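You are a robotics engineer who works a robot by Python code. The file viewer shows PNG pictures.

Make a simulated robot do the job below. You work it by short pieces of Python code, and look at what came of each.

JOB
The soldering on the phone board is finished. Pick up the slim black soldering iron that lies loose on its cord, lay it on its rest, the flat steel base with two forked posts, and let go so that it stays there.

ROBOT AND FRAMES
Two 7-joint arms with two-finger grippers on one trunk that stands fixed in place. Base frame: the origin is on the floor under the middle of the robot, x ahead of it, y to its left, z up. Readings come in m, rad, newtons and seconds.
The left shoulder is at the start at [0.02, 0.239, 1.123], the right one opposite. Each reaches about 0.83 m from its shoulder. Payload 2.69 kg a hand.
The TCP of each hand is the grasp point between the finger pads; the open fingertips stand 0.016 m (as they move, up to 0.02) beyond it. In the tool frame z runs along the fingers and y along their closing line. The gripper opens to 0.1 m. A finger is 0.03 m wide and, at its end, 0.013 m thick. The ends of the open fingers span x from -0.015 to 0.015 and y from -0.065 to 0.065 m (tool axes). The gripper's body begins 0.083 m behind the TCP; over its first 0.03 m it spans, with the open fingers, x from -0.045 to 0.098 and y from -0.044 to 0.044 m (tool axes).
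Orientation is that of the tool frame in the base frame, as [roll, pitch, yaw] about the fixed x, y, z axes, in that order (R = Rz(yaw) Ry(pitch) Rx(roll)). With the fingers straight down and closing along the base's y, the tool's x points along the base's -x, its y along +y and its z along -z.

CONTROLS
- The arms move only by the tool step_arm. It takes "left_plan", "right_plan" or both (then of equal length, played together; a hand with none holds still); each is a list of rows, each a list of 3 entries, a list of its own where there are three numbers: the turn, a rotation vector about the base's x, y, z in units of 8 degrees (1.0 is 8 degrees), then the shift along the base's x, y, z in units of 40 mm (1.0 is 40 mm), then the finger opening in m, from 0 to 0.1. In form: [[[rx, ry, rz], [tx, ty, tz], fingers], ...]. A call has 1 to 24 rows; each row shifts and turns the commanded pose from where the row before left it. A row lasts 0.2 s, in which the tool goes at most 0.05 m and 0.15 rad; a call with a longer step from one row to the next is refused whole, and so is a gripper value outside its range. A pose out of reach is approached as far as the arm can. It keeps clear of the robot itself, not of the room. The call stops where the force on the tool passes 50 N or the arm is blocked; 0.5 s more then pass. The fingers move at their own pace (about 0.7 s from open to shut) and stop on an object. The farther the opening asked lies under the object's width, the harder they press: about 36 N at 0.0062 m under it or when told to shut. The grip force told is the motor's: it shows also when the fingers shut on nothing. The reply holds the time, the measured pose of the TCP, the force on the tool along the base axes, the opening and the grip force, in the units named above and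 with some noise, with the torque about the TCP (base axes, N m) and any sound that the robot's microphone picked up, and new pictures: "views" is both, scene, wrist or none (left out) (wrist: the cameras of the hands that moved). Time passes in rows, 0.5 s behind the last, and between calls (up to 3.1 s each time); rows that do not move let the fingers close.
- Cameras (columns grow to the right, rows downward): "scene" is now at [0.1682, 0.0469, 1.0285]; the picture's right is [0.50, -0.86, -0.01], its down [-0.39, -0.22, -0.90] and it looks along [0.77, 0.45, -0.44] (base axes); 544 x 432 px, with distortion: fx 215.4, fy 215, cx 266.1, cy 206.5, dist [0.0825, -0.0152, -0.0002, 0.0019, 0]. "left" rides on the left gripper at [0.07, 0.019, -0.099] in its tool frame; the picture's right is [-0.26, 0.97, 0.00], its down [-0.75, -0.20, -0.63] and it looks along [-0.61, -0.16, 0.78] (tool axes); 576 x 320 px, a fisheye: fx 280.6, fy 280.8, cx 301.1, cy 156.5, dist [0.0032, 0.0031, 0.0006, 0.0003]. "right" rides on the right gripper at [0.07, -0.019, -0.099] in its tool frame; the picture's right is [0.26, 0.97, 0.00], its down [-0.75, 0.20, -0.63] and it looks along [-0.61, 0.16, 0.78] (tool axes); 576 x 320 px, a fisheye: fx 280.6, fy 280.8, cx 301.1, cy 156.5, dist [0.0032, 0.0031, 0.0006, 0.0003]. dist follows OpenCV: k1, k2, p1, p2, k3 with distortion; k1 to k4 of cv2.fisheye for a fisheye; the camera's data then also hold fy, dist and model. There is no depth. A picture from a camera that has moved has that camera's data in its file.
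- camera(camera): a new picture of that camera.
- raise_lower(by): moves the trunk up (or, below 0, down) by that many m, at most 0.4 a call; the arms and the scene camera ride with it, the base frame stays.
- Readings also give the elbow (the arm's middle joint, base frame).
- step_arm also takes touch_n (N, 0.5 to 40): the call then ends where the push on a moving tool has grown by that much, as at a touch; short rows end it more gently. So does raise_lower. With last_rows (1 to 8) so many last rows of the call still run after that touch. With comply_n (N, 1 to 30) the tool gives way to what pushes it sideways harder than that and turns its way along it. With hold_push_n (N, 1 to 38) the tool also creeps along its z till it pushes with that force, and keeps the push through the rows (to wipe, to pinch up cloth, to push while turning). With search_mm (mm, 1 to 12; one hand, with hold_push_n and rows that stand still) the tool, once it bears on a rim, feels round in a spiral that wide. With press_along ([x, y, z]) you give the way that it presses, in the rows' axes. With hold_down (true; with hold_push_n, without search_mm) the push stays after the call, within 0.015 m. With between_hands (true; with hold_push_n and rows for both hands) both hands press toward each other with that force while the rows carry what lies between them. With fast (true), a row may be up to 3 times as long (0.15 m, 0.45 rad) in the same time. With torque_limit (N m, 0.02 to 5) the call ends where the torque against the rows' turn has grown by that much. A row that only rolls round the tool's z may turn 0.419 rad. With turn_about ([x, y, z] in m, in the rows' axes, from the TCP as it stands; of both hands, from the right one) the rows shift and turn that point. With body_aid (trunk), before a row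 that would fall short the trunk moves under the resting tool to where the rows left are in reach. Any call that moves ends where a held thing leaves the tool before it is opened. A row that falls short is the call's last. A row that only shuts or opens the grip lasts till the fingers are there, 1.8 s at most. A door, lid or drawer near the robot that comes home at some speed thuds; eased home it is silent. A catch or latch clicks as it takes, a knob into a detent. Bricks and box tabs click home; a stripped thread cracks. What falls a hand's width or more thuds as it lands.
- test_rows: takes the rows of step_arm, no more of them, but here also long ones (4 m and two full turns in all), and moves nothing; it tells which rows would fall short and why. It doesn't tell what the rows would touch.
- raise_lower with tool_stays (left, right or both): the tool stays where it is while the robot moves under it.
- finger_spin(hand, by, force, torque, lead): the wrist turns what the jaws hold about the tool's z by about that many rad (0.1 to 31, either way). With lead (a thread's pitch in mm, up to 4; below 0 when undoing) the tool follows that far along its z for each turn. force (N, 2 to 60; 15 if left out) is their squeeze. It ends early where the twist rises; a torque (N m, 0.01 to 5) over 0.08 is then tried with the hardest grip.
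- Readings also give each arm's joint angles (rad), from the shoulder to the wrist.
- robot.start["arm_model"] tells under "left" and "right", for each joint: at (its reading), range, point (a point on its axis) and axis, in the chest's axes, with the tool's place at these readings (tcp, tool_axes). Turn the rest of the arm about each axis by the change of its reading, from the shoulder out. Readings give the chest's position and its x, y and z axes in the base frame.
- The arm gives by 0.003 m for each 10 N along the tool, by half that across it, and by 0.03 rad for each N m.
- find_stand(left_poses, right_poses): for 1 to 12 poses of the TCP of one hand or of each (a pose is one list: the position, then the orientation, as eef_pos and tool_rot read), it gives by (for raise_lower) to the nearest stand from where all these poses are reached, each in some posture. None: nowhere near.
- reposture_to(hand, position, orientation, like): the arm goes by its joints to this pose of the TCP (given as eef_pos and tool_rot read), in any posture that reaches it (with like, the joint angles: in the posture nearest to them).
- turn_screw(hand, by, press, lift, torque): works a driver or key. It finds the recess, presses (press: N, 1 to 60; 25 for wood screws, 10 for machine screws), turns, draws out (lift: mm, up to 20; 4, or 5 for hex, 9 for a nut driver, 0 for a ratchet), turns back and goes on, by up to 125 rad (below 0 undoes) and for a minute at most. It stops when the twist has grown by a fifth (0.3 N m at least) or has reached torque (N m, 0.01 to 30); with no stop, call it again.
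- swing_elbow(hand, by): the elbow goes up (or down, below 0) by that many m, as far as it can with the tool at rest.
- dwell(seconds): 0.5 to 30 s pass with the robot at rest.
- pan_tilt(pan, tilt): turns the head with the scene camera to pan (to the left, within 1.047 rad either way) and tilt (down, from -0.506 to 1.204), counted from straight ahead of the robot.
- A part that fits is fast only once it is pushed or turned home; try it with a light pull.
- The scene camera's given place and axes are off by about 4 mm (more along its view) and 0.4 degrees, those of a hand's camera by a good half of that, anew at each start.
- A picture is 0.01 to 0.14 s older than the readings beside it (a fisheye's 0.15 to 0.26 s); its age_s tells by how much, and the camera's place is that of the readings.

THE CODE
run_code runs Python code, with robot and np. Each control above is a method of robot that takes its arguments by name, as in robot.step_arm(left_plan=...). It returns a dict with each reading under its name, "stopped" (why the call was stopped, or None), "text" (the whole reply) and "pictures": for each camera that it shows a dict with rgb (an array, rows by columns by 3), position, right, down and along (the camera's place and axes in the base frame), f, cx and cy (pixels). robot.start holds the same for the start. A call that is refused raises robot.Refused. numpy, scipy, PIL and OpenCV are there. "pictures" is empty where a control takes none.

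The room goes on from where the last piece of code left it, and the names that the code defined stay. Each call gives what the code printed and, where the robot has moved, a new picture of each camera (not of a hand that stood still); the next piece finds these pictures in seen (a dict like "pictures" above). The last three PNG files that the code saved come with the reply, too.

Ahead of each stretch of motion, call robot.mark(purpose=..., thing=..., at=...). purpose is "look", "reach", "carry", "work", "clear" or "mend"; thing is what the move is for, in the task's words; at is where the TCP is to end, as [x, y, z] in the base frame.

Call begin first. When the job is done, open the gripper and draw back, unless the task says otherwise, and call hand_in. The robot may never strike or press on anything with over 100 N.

Request:
begin()

```text
The code runs in /workdir/runs/start0.
time: 0.0
left_eef_pos: [0.2684, 0.3966, 1.0215]
left_tool_rot: [-3.139, -0.013, -3.141]
left_force: [0.7, -0.8, 0.1]
left_ft_torque: [0.01, -0.02, 0.0]
left_opening: 0.1001
left_finger_force: 0.1
left_joint angles: [3.0, -0.01, -0.646, 2.335, 0.154, -0.703, -0.756]
left_elbow: [0.0869, 0.2522, 1.4408]
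right_eef_pos: [0.4311, 0.012, 1.0486]
right_tool_rot: [-3.139, -0.001, -3.141]
right_force: [0.6, 0.7, -0.3]
right_ft_torque: [0.0, -0.01, 0.0]
right_opening: 0.0998
right_finger_force: 0.1
right_joint angles: [2.084, 0.18, 1.351, 1.56, 2.063, 1.468, -1.841]
right_elbow: [0.3035, -0.2667, 1.2761]
trunk travel left (down, up): [-0.35, 0.34]
chest position: [0.0194, 0.0014, 1.1229]
chest axes: [[0.9999, 0.0003, -0.0172], [-0.0003, 1.0, 0.0], [0.0172, 0.0001, 0.9999]]
head pan, tilt: [0.527, 0.447]
at 0 s; pictures: scene, right, left
```

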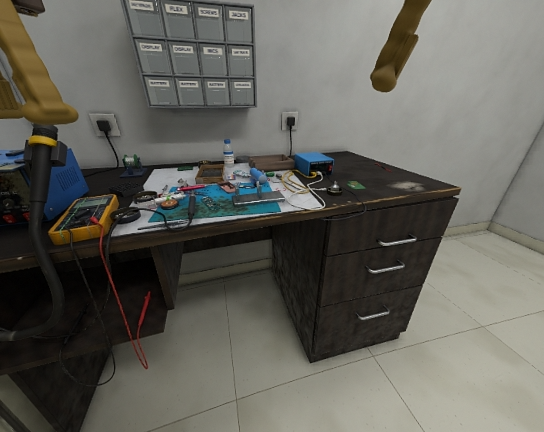

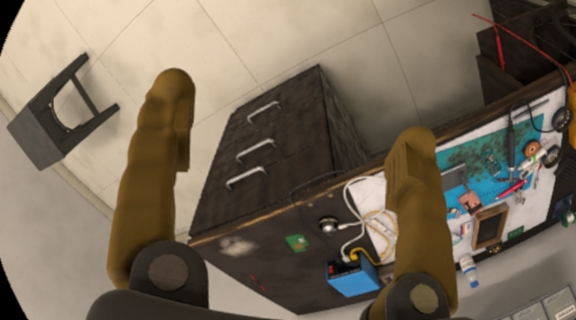

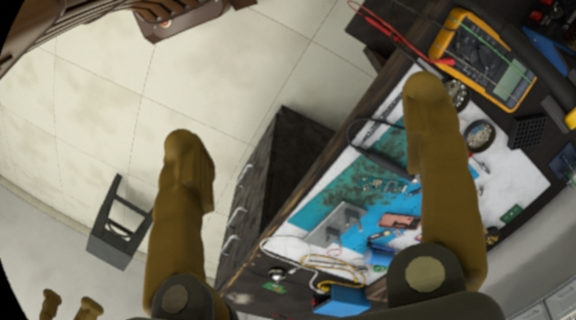

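```python
import cv2, os
from PIL import Image
print(robot.start.keys())
P=robot.start['pictures']
for k,v in P.items():
    print(k,{a:(b if a!='rgb' else b.shape) for a,b in v.items()})
print(robot.start['arm_model'])
def crop(p,x0,y0,x1,y1,s,name):
    im=Image.fromarray(p['rgb'][y0:y1,x0:x1]).resize(((x1-x0)*s,(y1-y0)*s),Image.BICUBIC); im.save(name)
crop(P['scene'],110,140,370,250,5,'a.png')
crop(P['left'],250,60,560,320,4,'b.png')
crop(P['right'],380,60,576,300,4,'c.png')
```

```text
dict_keys(['stopped', 'text', 'time', 'left_eef_pos', 'left_tool_rot', 'left_force', 'left_ft_torque', 'left_opening', 'left_finger_force', 'left_joint angles', 'left_elbow', 'right_eef_pos', 'right_tool_rot', 'right_force', 'right_ft_torque', 'right_opening', 'right_finger_force', 'right_joint angles', 'right_elbow', 'trunk travel left (down, up)', 'chest position', 'chest axes', 'head pan, tilt', 'pictures', 'arm_model'])
scene {'position': array([0.1682, 0.0469, 1.0285]), 'right': array([ 0.5031, -0.8642, -0.0086]), 'down': array([-0.3883, -0.2171, -0.8956]), 'along': array([ 0.7721,  0.454 , -0.4448]), 'f': 215.4, 'cx': 266.1, 'cy': 206.5, 'fy': 215.0, 'dist': array([ 0.0825, -0.0152, -0.0002,  0.0019,  0.    ]), 'model': 'radial', 'age_s': 0.114, 'rgb': (432, 544, 3)}
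right {'position': array([ 0.3614, -0.0057,  1.1471]), 'right': array([-2.563e-01,  9.666e-01, -9.000e-04]), 'down': array([0.7512, 0.1997, 0.6291]), 'along': array([ 0.6082,  0.1606, -0.7773]), 'f': 280.6, 'cx': 301.1, 'cy': 156.5, 'fy': 280.8, 'dist': array([0.0032, 0.0031, 0.0006, 0.0003]), 'model': 'fisheye', 'age_s': 0.169, 'rgb': (320, 576, 3)}
left {'position': array([0.1985, 0.4162, 1.121 ]), 'right': array([ 0.2567,  0.9665, -0.0052]), 'down': array([ 0.7582, -0.1981,  0.6212]), 'along': array([ 0.5994, -0.1635, -0.7836]), 'f': 280.6, 'cx': 301.1, 'cy': 156.5, 'fy': 280.8, 'dist': array([0.0032, 0.0031, 0.0006, 0.0003]), 'model': 'fisheye', 'age_s': 0.195, 'rgb': (320, 576, 3)}
{'left': {'at': [3.0004, -0.00977, -0.64525, 2.33508, 0.15289, -0.70284, -0.75643], 'range': [[-1.15192, 2.96706], [-0.40143, 2.56563], [-2.56563, 2.56563], [0.03491, 2.51327], [-2.86234, 2.86234], [-2.00713, 2.00713], [-3.00197, 3.00197]], 'point': [[0.0006, 0.1697, 0.0004], [0.0006, 0.2388, 0.0004], [0.0126, 0.2378, 0.0964], [0.064, 0.2534, 0.3176], [0.1293, 0.3075, 0.2651], [0.2279, 0.3967, 0.1126], [0.2291, 0.3965, 0.0576]], 'axis': [[0.0, -1.0, 0.0], [-0.9923, 0.0, 0.1237], [-0.1237, 0.0099, -0.9923], [-0.5959, 0.7989, 0.0822], [-0.4872, -0.441, 0.7538], [0.6862, -0.7272, 0.018], [-0.0226, 0.0035, 0.9997]], 'slides': [False, False, False, False, False, False, False], 'tcp': [0.2325, 0.396, -0.0924], 'tool_axes': [[-0.9997, -0.0001, -0.0226], [0.0, 1.0, -0.0035], [0.0226, -0.0035, -0.9997]]}, 'right': {'at': [2.08392, 0.18012, 1.35071, 1.5598, 2.06246, 1.46817, -1.84202], 'range': [[-1.15192, 2.96706], [-0.40143, 2.56563], [-2.56563, 2.56563], [0.03491, 2.51327], [-2.86234, 2.86234], [-2.00713, 2.00713], [-3.00197, 3.00197]], 'point': [[0.0006, -0.1698, 0.0004], [0.0006, -0.2389, 0.0004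], [0.0827, -0.2562, 0.0486], [0.282, -0.2682, 0.1579], [0.3328, -0.1826, 0.1637], [0.3875, 0.0113, 0.1446], [0.3894, 0.0112, 0.0896]], 'axis': [[0.0, -1.0, 0.0], [0.5059, 0.0, -0.8626], [0.8487, -0.1791, 0.4977], [-0.46, 0.2147, 0.8616], [0.2705, 0.9581, -0.0943], [-0.9627, 0.2686, -0.0329], [0.0338, -0.0011, -0.9994]], 'slides': [False, False, False, False, False, False, False], 'tcp': [0.3944, 0.0111, -0.0603], 'tool_axes': [[-0.9994, 0.0007, -0.0338], [0.0007, 1.0, -0.0011], [0.0338, -0.0011, -0.9994]]}}
at 0 s; pictures: a.png, b.png, c.png
```

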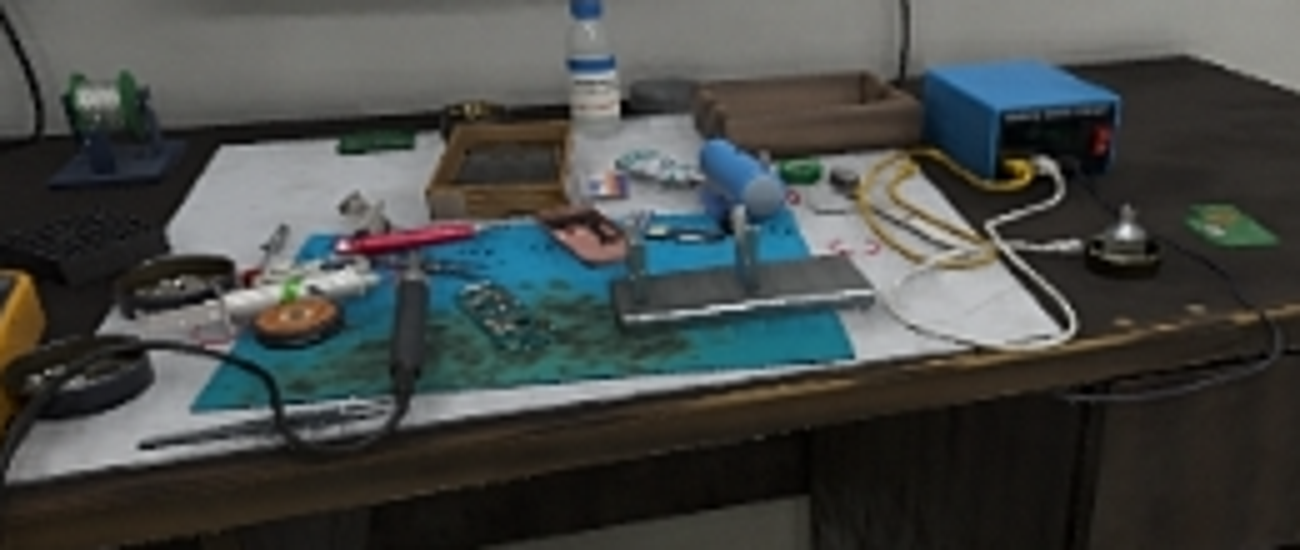

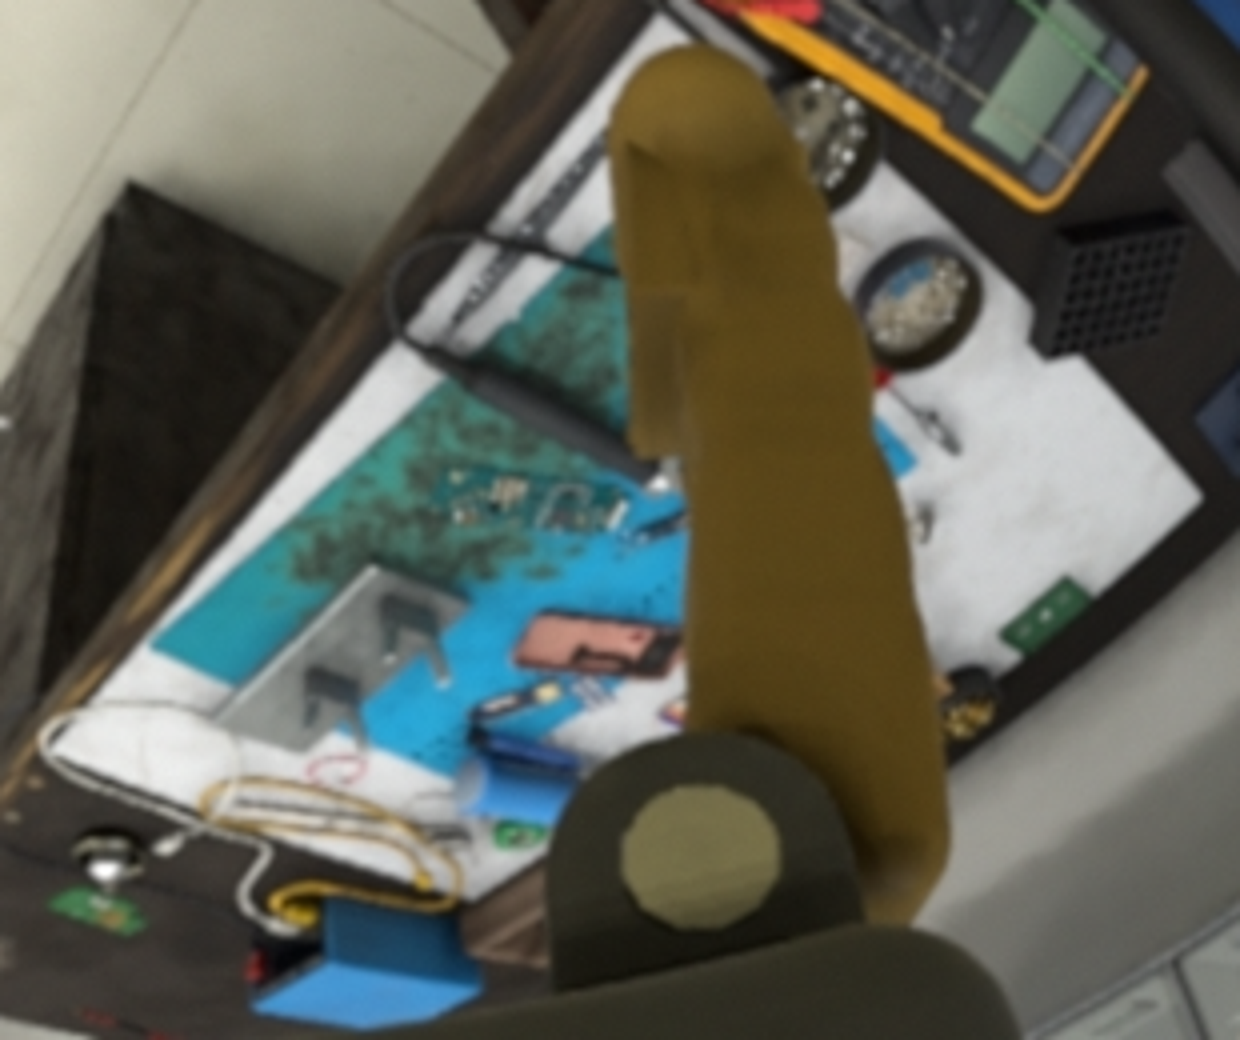

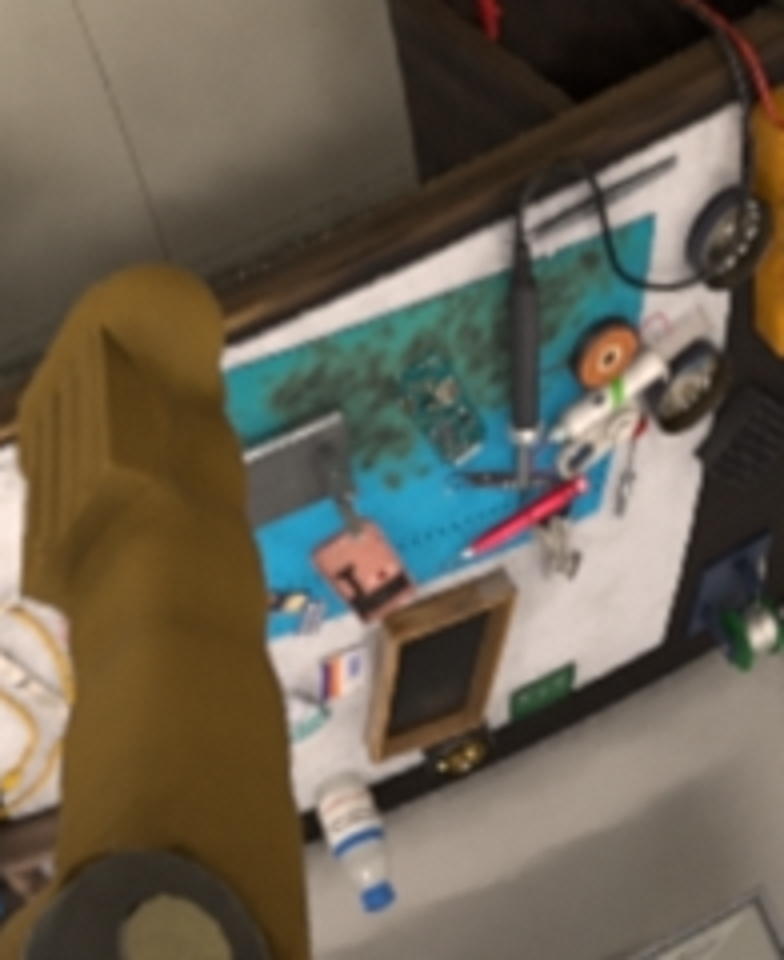

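```python
from scipy.spatial.transform import Rotation as Rot
from scipy.optimize import least_squares
def avg(cam,n=6):
    ps=[robot.camera(camera=cam)['pictures'][cam] for _ in range(n)]
    p=dict(ps[-1]); p['rgb']=np.clip(np.mean([q['rgb'].astype(float) for q in ps],0)+.5,0,255).astype(np.uint8)
    for k in ['position','right','down','along']: p[k]=np.mean([q[k] for q in ps],0)
    return p
def Rm(p):
    M=np.array([p['right'],p['down'],p['along']]); u,s,vt=np.linalg.svd(M); return u@vt
def K(p): return np.array([[p['f'],0,p['cx']],[0,p['fy'],p['cy']],[0,0,1.]])
def proj(p,X):
    X=np.atleast_2d(np.array(X,float)); c=(X-p['position'])@Rm(p).T
    if p['model']=='fisheye':
        r=np.hypot(c[:,0],c[:,1]); th=np.arctan2(r,c[:,2]); k=p['dist']
        d=th*(1+k[0]*th**2+k[1]*th**4+k[2]*th**6+k[3]*th**8)
        return np.c_[p['f']*d*c[:,0]/r+p['cx'],p['fy']*d*c[:,1]/r+p['cy']]
    return cv2.projectPoints(c,np.zeros(3),np.zeros(3),K(p),p['dist'])[0][:,0]
def ray(p,uv):
    a=np.array([[uv]],float)
    if p['model']=='fisheye': n=cv2.fisheye.undistortPoints(a,K(p),p['dist'])[0,0]
    else: n=cv2.undistortPointsIter(a,K(p),p['dist'],None,None,(3,50,1e-9))[0,0]
    d=Rm(p).T@np.r_[n,1]; return d/np.linalg.norm(d)
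def tri(obs):
    A=np.zeros((3,3));b=np.zeros(3)
    for p,uv in obs:
        d=ray(p,uv);M=np.eye(3)-np.outer(d,d);A+=M;b+=M@p['position']
    X=np.linalg.solve(A,b)
    r=least_squares(lambda X:np.concatenate([proj(p,X)[0]-uv for p,uv in obs]),X)
    return r.x.round(4),r.fun.round(1)
def onz(p,uv,z):
    d=ray(p,uv);return p['position']+d*(z-p['position'][2])/d[2]
from PIL import ImageDraw
def crop(p,x0,y0,x1,y1,s,name,pts=None,gam=1.0,grid=10,lines=None):
    a=(255*(p['rgb'][y0:y1,x0:x1]/255.)**gam).astype(np.uint8)
    im=Image.fromarray(a).resize(((x1-x0)*s,(y1-y0)*s),Image.BICUBIC); d=ImageDraw.Draw(im)
    if grid:
        for x in range((x0//grid+1)*grid,x1,grid):
            X=(x-x0+.5)*s; d.line([X,0,X,8],fill='yellow'); d.text((X-8,9),str(x),fill='yellow')
        for y in range((y0//grid+1)*grid,y1,grid):
            Y=(y-y0+.5)*s; d.line([0,Y,8,Y],fill='yellow'); d.text((10,Y-5),str(y),fill='yellow')
    if pts is not None:
        for u,v in proj(p,pts):
            X=(u-x0+.5)*s;Y=(v-y0+.5)*s; d.ellipse([X-3,Y-3,X+3,Y+3],outline='red')
    if lines is not None:
        for L in lines:
            uv=proj(p,L); d.line([((u-x0+.5)*s,(v-y0+.5)*s) for u,v in uv],fill='red')
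    im.save(name)
S0=avg('scene');L0=avg('left');R0=avg('right')
crop(S0,160,170,300,235,10,'a.png',gam=.8)
crop(L0,290,105,440,265,7,'b.png',gam=.8)
crop(R0,430,90,560,220,8,'c.png',gam=.8)
```

```text
at 0 s; pictures: a.png, b.png, c.png
```

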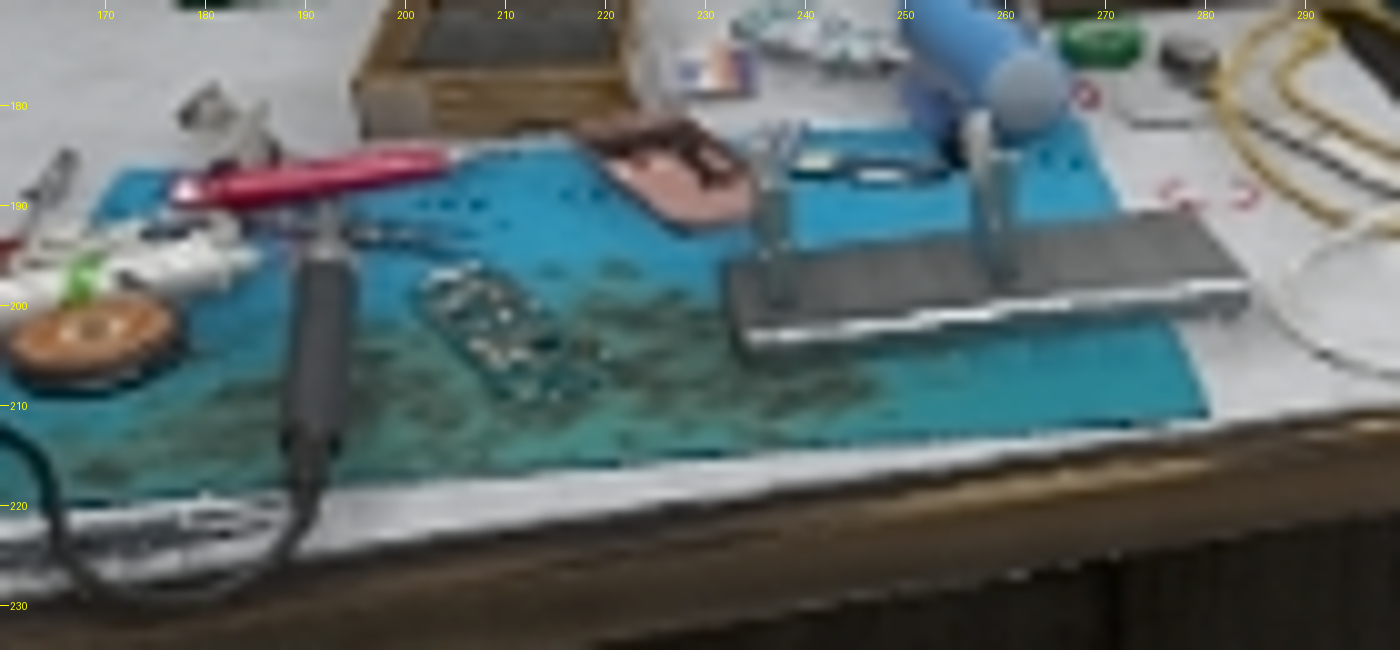

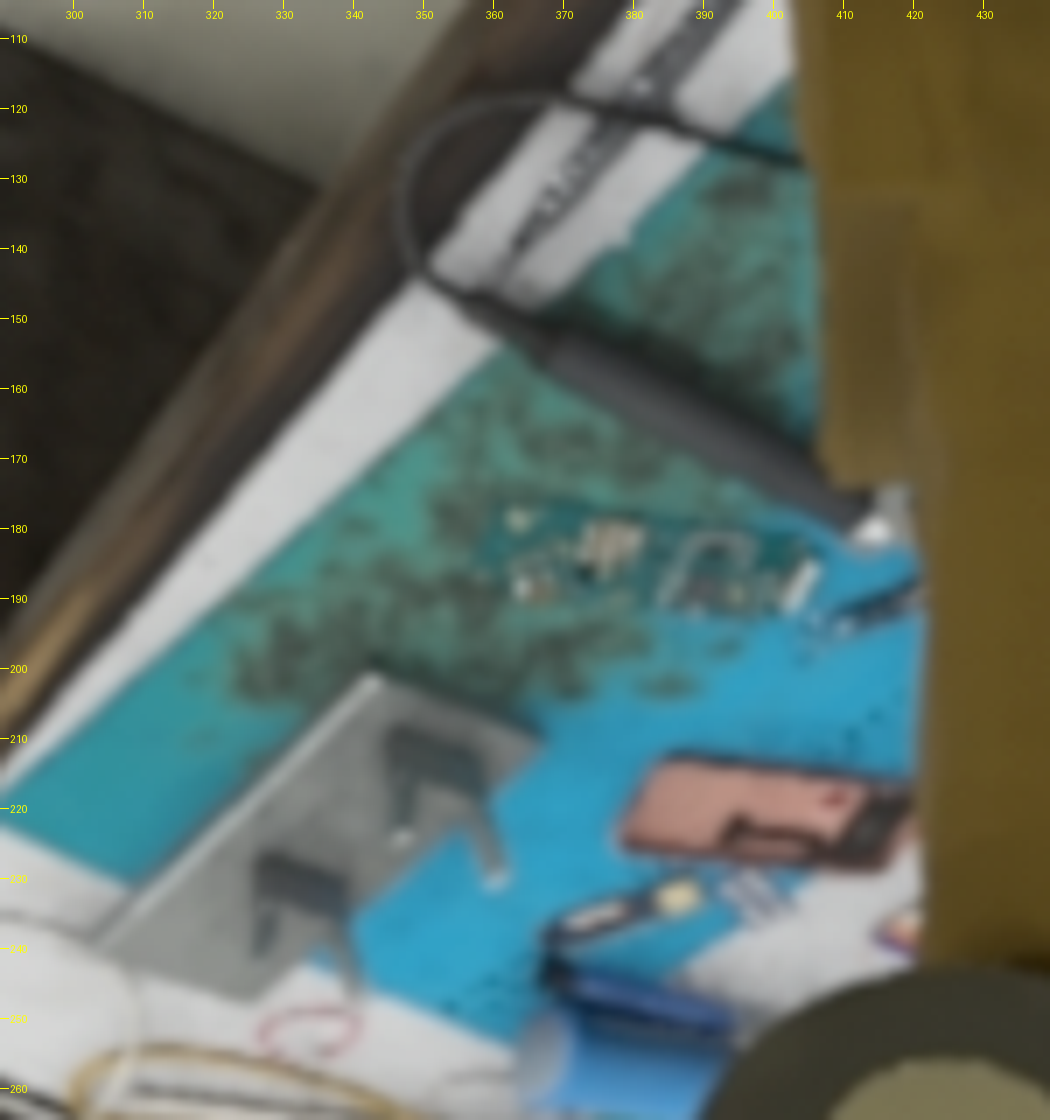

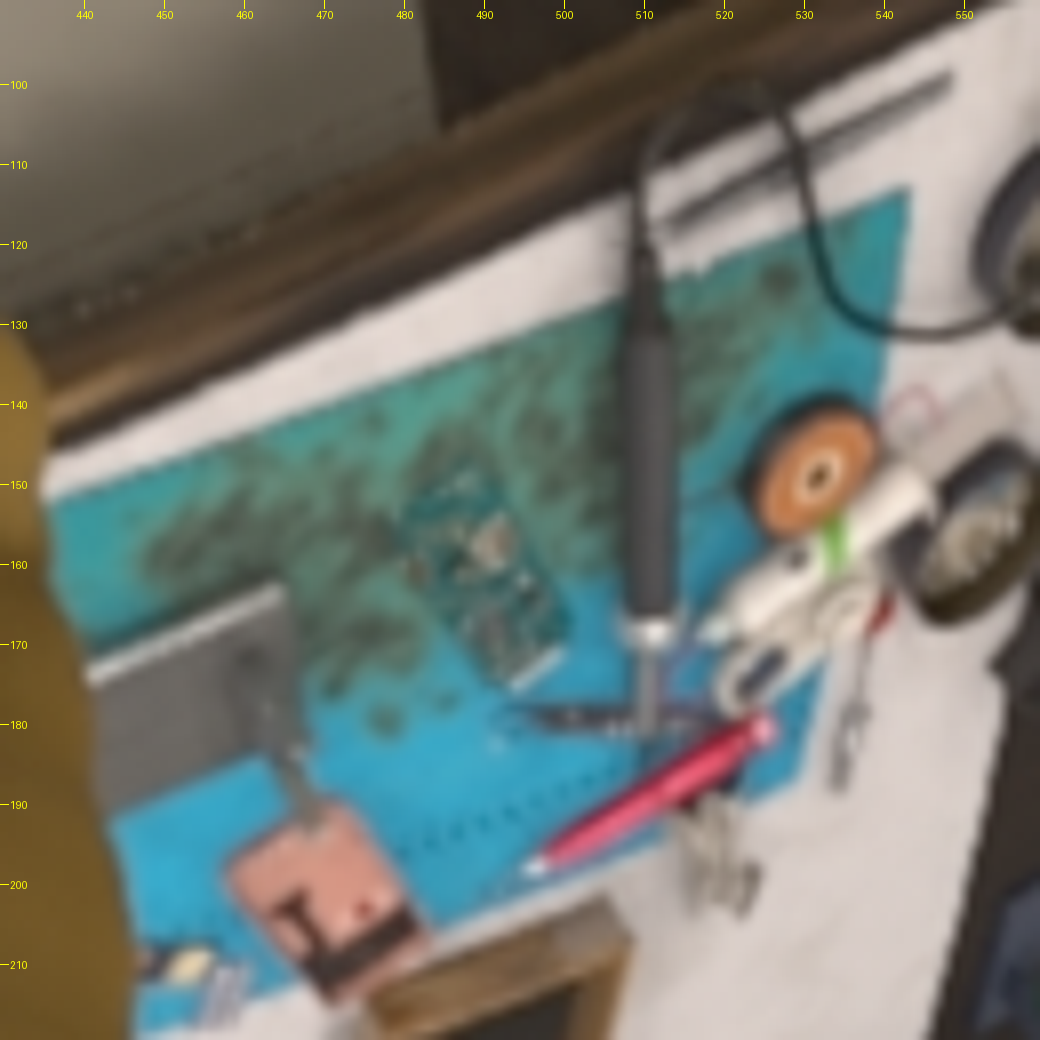

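```python
T={
'base near-left top':[(S0,(234.3,203.3)),(L0,(342.7,201.7)),(R0,(464.5,163.3))],
'base far-left top':[(S0,(231.8,195.5)),(L0,(367,210.5))],
'base near-right top':[(S0,(284.3,198)),(L0,(303,240.5))],
'base far-right top':[(S0,(278,190.5)),(L0,(324.5,247.5))],
'handle rear':[(S0,(190.7,212.5)),(L0,(369,156)),(R0,(510.3,132))],
'handle front':[(S0,(192,195.5)),(L0,(412,178)),(R0,(511,166.3))],
'nut':[(S0,(192,194.5)),(L0,(414.5,180)),(R0,(511,168.5))],
'relief end':[(S0,(190,220)),(L0,(355,147)),(R0,(509.7,119))],
'barrel end':[(S0,(192,189.5)),(R0,(510,181))],
'orange':[(S0,(168.7,202.3)),(R0,(531.8,149))],
'pcb white':[(S0,(204.5,196.7)),(L0,(404,188.5)),(R0,(496.5,173.2))],
'mat corner nr':[(S0,(280.5,211)),(L0,(286,221))],
'mat corner nl':[(S0,(147.8,221.8)),(R0,(543.3,112.5))],
'pen tip':[(S0,(205,185.2)),(R0,(496.3,198))],
'pen end':[(S0,(177.7,188.7)),(R0,(525,180.7))],
'chip':[(S0,(241,185.5)),(L0,(386.3,232.7)),(R0,(453.3,210))],
'post1 near':[(S0,(237,189)),(L0,(347,224)),(R0,(466.5,184))],
'post1 far':[(S0,(235.3,184.5)),(L0,(360.3,230)),(R0,(468.5,192))],
'post2 near':[(S0,(260,185)),(L0,(326.5,241))],
'post2 far':[(S0,(257,181)),(L0,(340,246.5))],
}
for k,o in T.items(): print(k,*tri(o))
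```

```text
base near-left top [0.5875 0.391  0.7724] [ 1.3  0.3  0.2 -0.1  0.8 -0.1]
base far-left top [0.6242 0.4327 0.774 ] [ 0.  -0.1  0.  -0. ]
base near-right top [0.6859 0.2892 0.7743] [ 0.2 -0.5  0.  -0.4]
base far-right top [0.7225 0.3288 0.7766] [ 0.2 -0.4  0.  -0.3]
handle rear [0.4884 0.4497 0.7754] [ 1.5 -0.   0.1 -0.5  0.9  0. ]
handle front [0.5593 0.5218 0.7765] [ 1.2  0.9  0.3  0.4  1.1 -0.2]
nut [0.5642 0.5263 0.7774] [ 1.4  0.7  0.3  0.2  1.1 -0.1]
relief end [0.4667 0.43   0.7717] [ 1.3 -0.6 -0.  -1.   0.6  0.3]
barrel end [0.6031 0.5707 0.7691] [1.1 1.2 1.3 0.5]
orange [0.507  0.5599 0.7684] [0.6 0.6 0.8 0.3]
pcb white [0.5947 0.5098 0.7638] [ 1.3  0.2  0.2 -0.1  0.8 -0.1]
mat corner nr [0.6233 0.2699 0.7649] [ 0.2 -0.4  0.  -0.3]
mat corner nl [0.4241 0.5335 0.7562] [0.5 0.5 0.7 0.2]
pen tip [0.6664 0.5801 0.7625] [0.7 0.7 0.7 0.3]
pen end [0.5916 0.6256 0.7672] [0.5 0.5 0.6 0.2]
chip [0.7268 0.4696 0.764 ] [ 1.2  0.2  0.1 -0.3  0.7  0.2]
post1 near [0.6086 0.3924 0.8088] [ 1.8 -0.4  0.4 -0.3  0.8 -0.4]
post1 far [0.628  0.4136 0.8113] [ 1.6 -0.2 -0.1 -1.2  1.   0.9]
post2 near [0.6441 0.3463 0.8152] [-0.2  0.3 -0.   0.3]
post2 far [0.6659 0.369  0.8177] [ 0.1 -0.2  0.  -0.1]
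at 0 s; pictures: none, as the robot has not moved
```

```python
print('hot air ring',tri([(S0,(42,141)),(L0,(571,117))]))
def ortho(p,z,cx,cy,ang,w,h,res,name=None,gam=.8):
    a=np.radians(ang); e1=np.array([np.cos(a),np.sin(a),0]); e2=np.array([np.sin(a),-np.cos(a),0])
    U,V=np.meshgrid(np.arange(-w/2,w/2,res),np.arange(-h/2,h/2,res))
    X=np.array([cx,cy,z])+U.reshape(-1,1)*e1+V.reshape(-1,1)*e2
    uv=proj(p,X).astype(np.float32).reshape(U.shape+(2,))
    im=cv2.remap(p['rgb'],uv[...,0],uv[...,1],cv2.INTER_CUBIC); im=(255*(im/255.)**gam).astype(np.uint8)
    if name: Image.fromarray(im).save(name)
    return im
crop(S0,0,0,272,432,3,'a.png',gam=.6,grid=20)
ortho(R0,.765,.55,.5,-45,.7,.5,.0006,'b.png')
def Rdown(yaw): return Rot.from_euler('xyz',[np.pi,0,np.radians(180+yaw)])
def state(r=None,h='left'):
    return np.array(r[h+'_eef_pos']),Rot.from_euler('xyz',r[h+'_tool_rot'])
def row(p0,R0_,p1,R1,f): return [list((R1*R0_.inv()).as_rotvec()/np.radians(8)),list((np.array(p1)-p0)/.04),float(f)]
p0,Q0=state(robot.start)
W=[(p0,Q0),(np.array([.53,.49,.87]),Rdown(45)),(np.array([.53,.49,.775]),Rdown(45)),(np.array([.53,.49,.87]),Rdown(45)),(np.array([.637,.38,.87]),Rdown(-46)),(np.array([.637,.38,.80]),Rdown(-46))]
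print(robot.test_rows(left_plan=[row(*W[i],*W[i+1],.05) for i in range(5)])['text'])
```

```text
hot air ring (array([0.3441, 0.6459, 0.9528]), array([ 1.8, -2.3,  0.1, -1.6]))
left hand would fall short: row 4, 5 (row 4: the arm is stretched; short by 0.014 m and 0.14 rad; no clear posture reaches the last pose from here; it does with the tool turned by [0.367, -0.384, 0.0] rad about the base axes; with body_aid the robot looks for a place from which the rows are in reach)
at 0 s; pictures: scene, a.png, b.png
```

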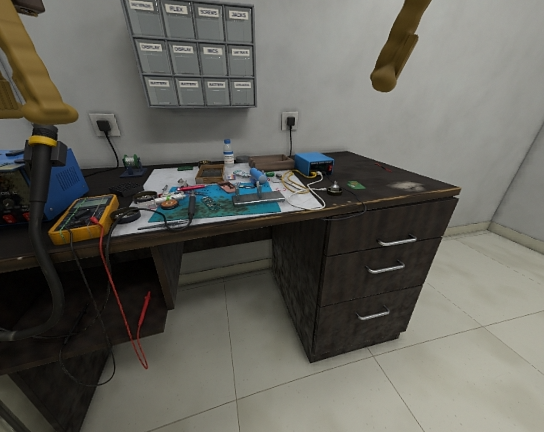

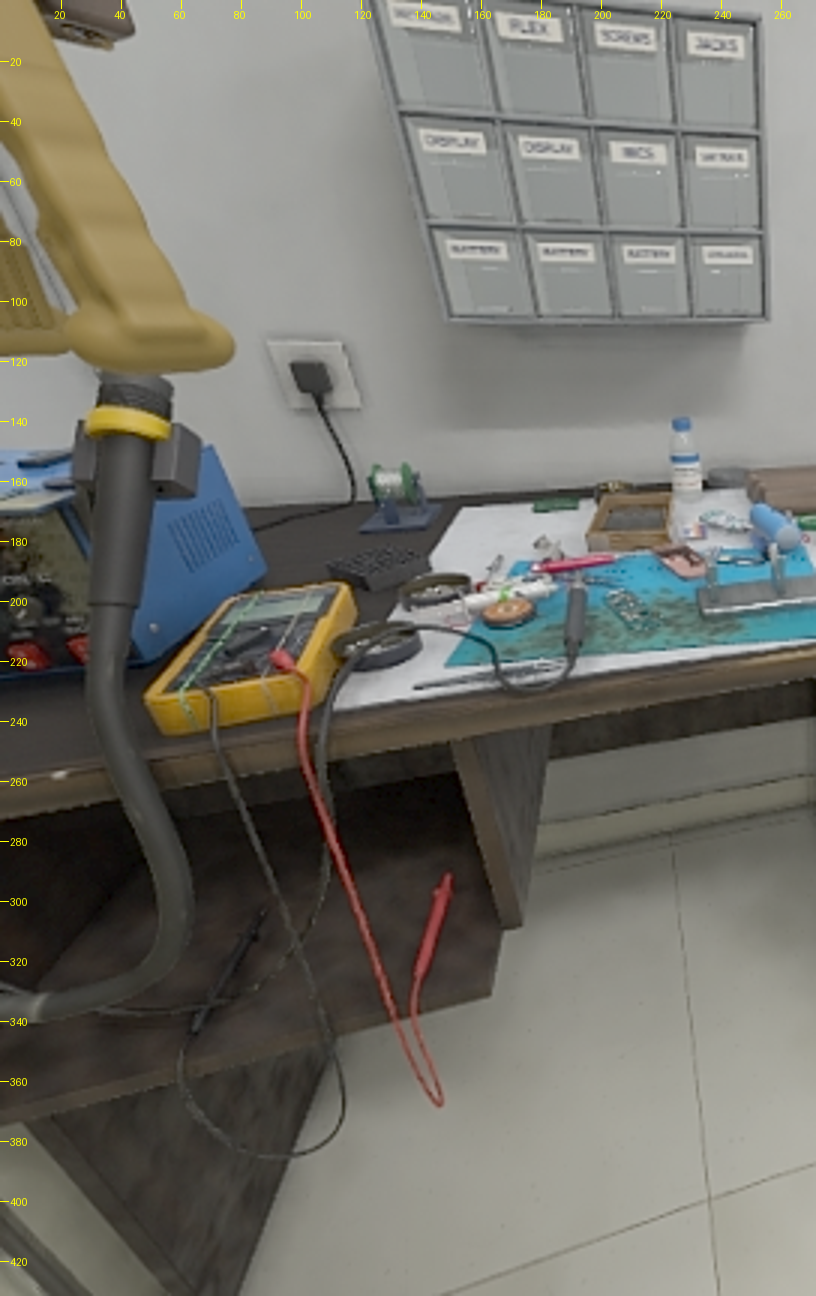

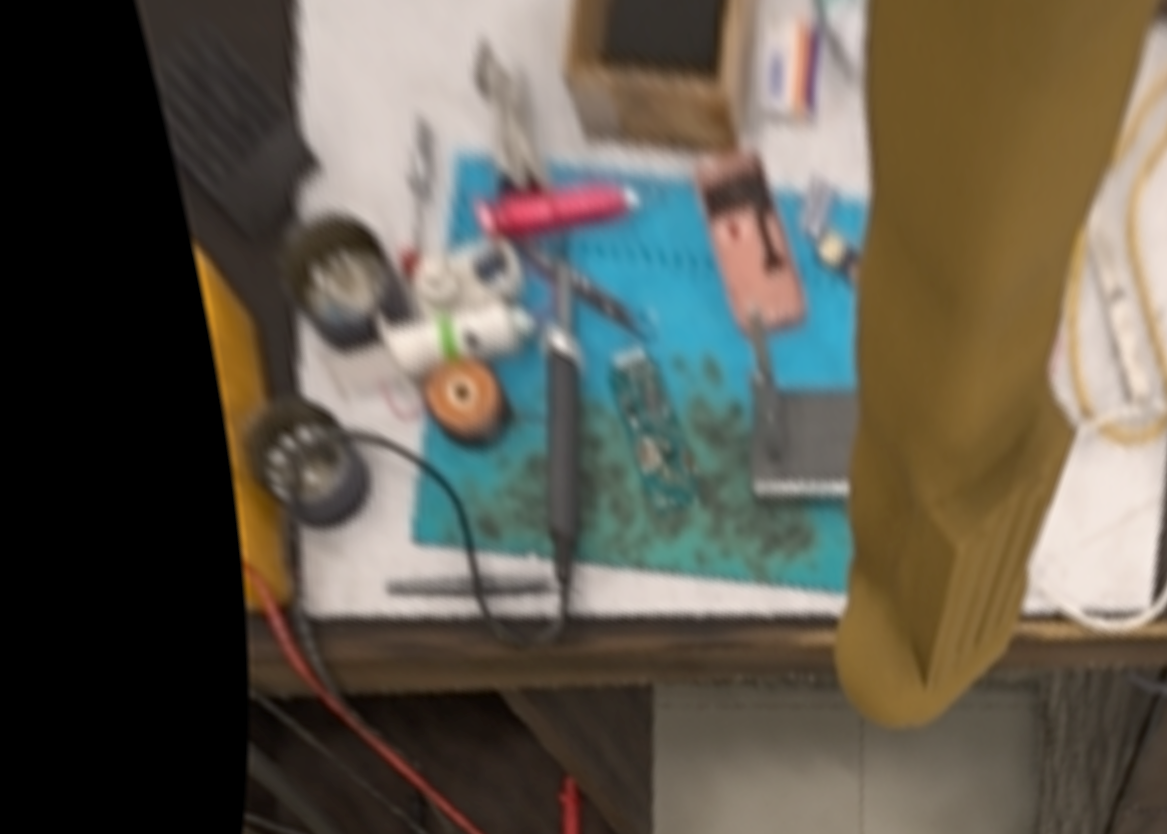

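```python
def Rtool(yaw,pitch=0,roll=0):
    # yaw: direction of the iron's tip; pitch: fingers lean toward the tip; roll: fingers lean toward the left of the iron
    return Rot.from_euler('z',yaw,degrees=True)*Rot.from_euler('x',roll,degrees=True)*Rot.from_euler('y',-pitch,degrees=True)*Rdown(0)
print(Rtool(-46,0,20).as_matrix().round(2))
def test(W,f=.05):
    t=robot.test_rows(left_plan=[row(*W[i],*W[i+1],f) for i in range(len(W)-1)]); return t['text']
for pitch in [0,10,15]:
  for roll in [5,10,15,20,25]:
    W=[(p0,Q0),(np.array([.53,.49,.87]),Rtool(45,pitch)),(np.array([.53,.49,.783]),Rtool(45,pitch)),(np.array([.53,.49,.86]),Rtool(45,pitch)),(np.array([.637,.38,.86]),Rtool(-46,pitch,roll)),(np.array([.637,.38,.80]),Rtool(-46,pitch,roll))]
    print(pitch,roll,test(W)[:150])
```

```text
[[-0.69  0.68  0.25]
 [ 0.72  0.65  0.24]
 [ 0.    0.34 -0.94]]
0 5 left hand would fall short: row 5 (row 5: the arm is stretched; short by 0.011 m and 0.0 rad; the last pose is in reach with the trunk moved by -0.05 
0 10 every row is in reach
0 15 every row is in reach
0 20 every row is in reach
0 25 every row is in reach
10 5 every row is in reach
10 10 every row is in reach
10 15 every row is in reach
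10 20 every row is in reach
10 25 every row is in reach
15 5 every row is in reach
15 10 every row is in reach
15 15 every row is in reach
15 20 every row is in reach
15 25 every row is in reach
at 0 s; pictures: scene
```

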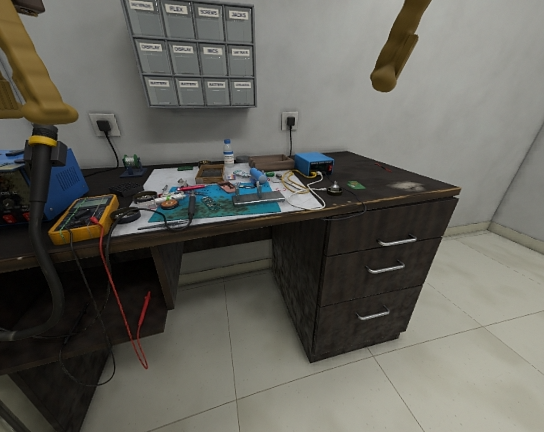

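```python
cmd={'p':p0.copy(),'R':Q0,'f':0.1}
def rows_path(pts,Rs,fs):
    out=[];p,R=cmd['p'],cmd['R']
    for q,S,f in zip(pts,Rs,fs):
        out.append(row(p,R,q,S,f));p,R=np.array(q),S
    return out
def ease(n):
    t=np.arange(1,n+1)/n; return 0.5*(t*t*(3-2*t))+0.5*t
def line(p1,R1,f1,n,f0=None):
    s=ease(n);p,R=cmd['p'],cmd['R'];rv=(R1*R.inv()).as_rotvec()
    f0=cmd['f'] if f0 is None else f0
    return [p+(np.array(p1)-p)*a for a in s],[Rot.from_rotvec(rv*a)*R for a in s],[f0+(f1-f0)*a for a in s]
def play(pts,Rs,fs,**kw):
    global last
    r=robot.step_arm(left_plan=rows_path(pts,Rs,fs),**kw); last=r
    cmd.update(p=np.array(pts[-1]),R=Rs[-1],f=fs[-1])
    print(r['text']); return r
tgt=[.523,.485,.86]
robot.mark(purpose='reach',thing='soldering iron',at=tgt)
r=play(*line(tgt,Rtool(45,0),.05,11))
L1=avg('left');S1=avg('scene')
crop(L1,0,0,576,320,2,'a.png',gam=.8,grid=20)
```

```text
time: 2.9
left_eef_pos: [0.5221, 0.483, 0.8592]
left_tool_rot: [3.141, -0.002, -2.36]
left_force: [-0.8, -0.5, -0.4]
left_ft_torque: [0.03, 0.04, 0.01]
left_opening: 0.0499
left_finger_force: 0.0
left_joint angles: [2.025, 0.216, -0.529, 1.208, 0.506, -0.895, 0.023]
left_elbow: [0.3107, 0.321, 1.2359]
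right_eef_pos: [0.431, 0.0099, 1.0491]
right_tool_rot: [-3.139, -0.002, -3.141]
right_force: [0.2, 0.4, -0.2]
right_ft_torque: [0.01, -0.04, 0.03]
right_opening: 0.0998
right_finger_force: 0.0
right_joint angles: [2.084, 0.183, 1.349, 1.564, 2.063, 1.468, -1.841]
right_elbow: [0.3027, -0.2687, 1.2757]
left joints allow a turn about the tool's z of: [3.665, -3.142]
trunk travel left (down, up): [-0.35, 0.34]
chest position: [0.0194, 0.0014, 1.1229]
chest axes: [[0.9999, 0.0002, -0.0172], [-0.0002, 1.0, 0.0], [0.0172, 0.0, 0.9999]]
head pan, tilt: [0.527, 0.447]
at 3 s; pictures: scene, left, a.png
```

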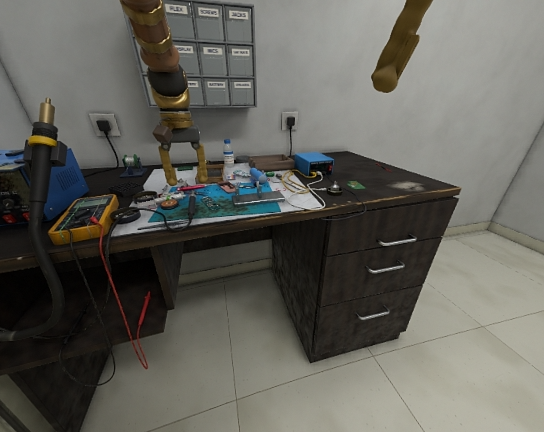

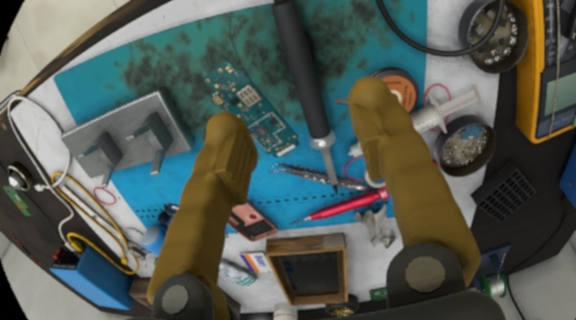

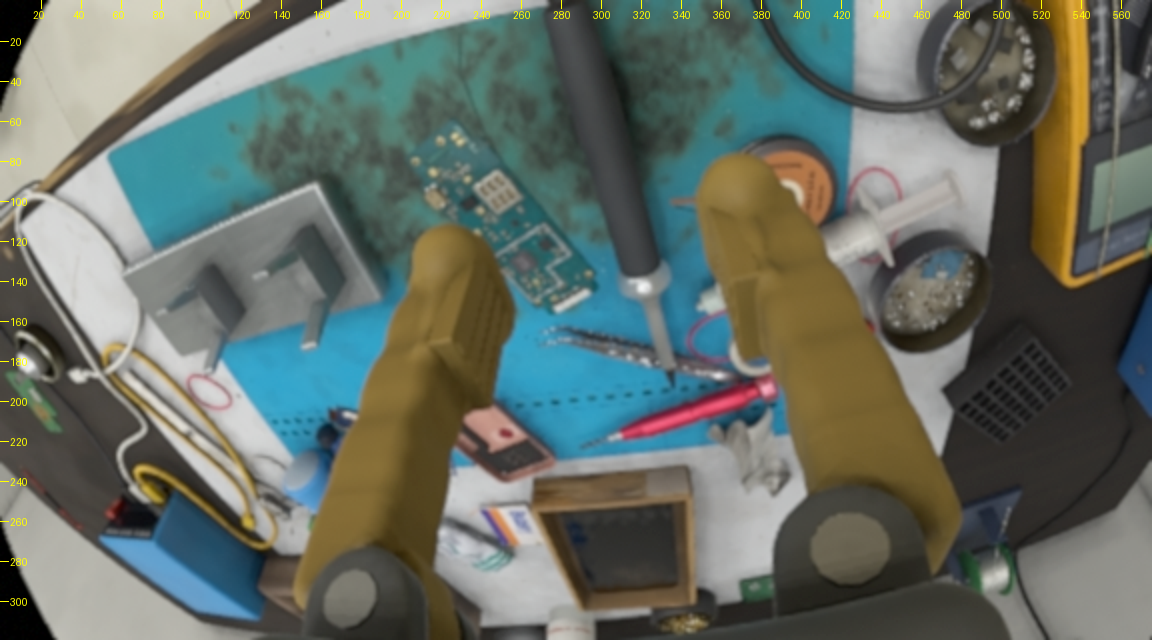

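```python
crop(L1,55,80,200,195,9,'a.png',gam=.9)
crop(L1,250,0,370,205,6,'b.png',gam=.7)
crop(L0,295,192,375,255,14,'c.png',gam=.9,grid=5)
```

```text
at 3 s; pictures: a.png, b.png, c.png
```

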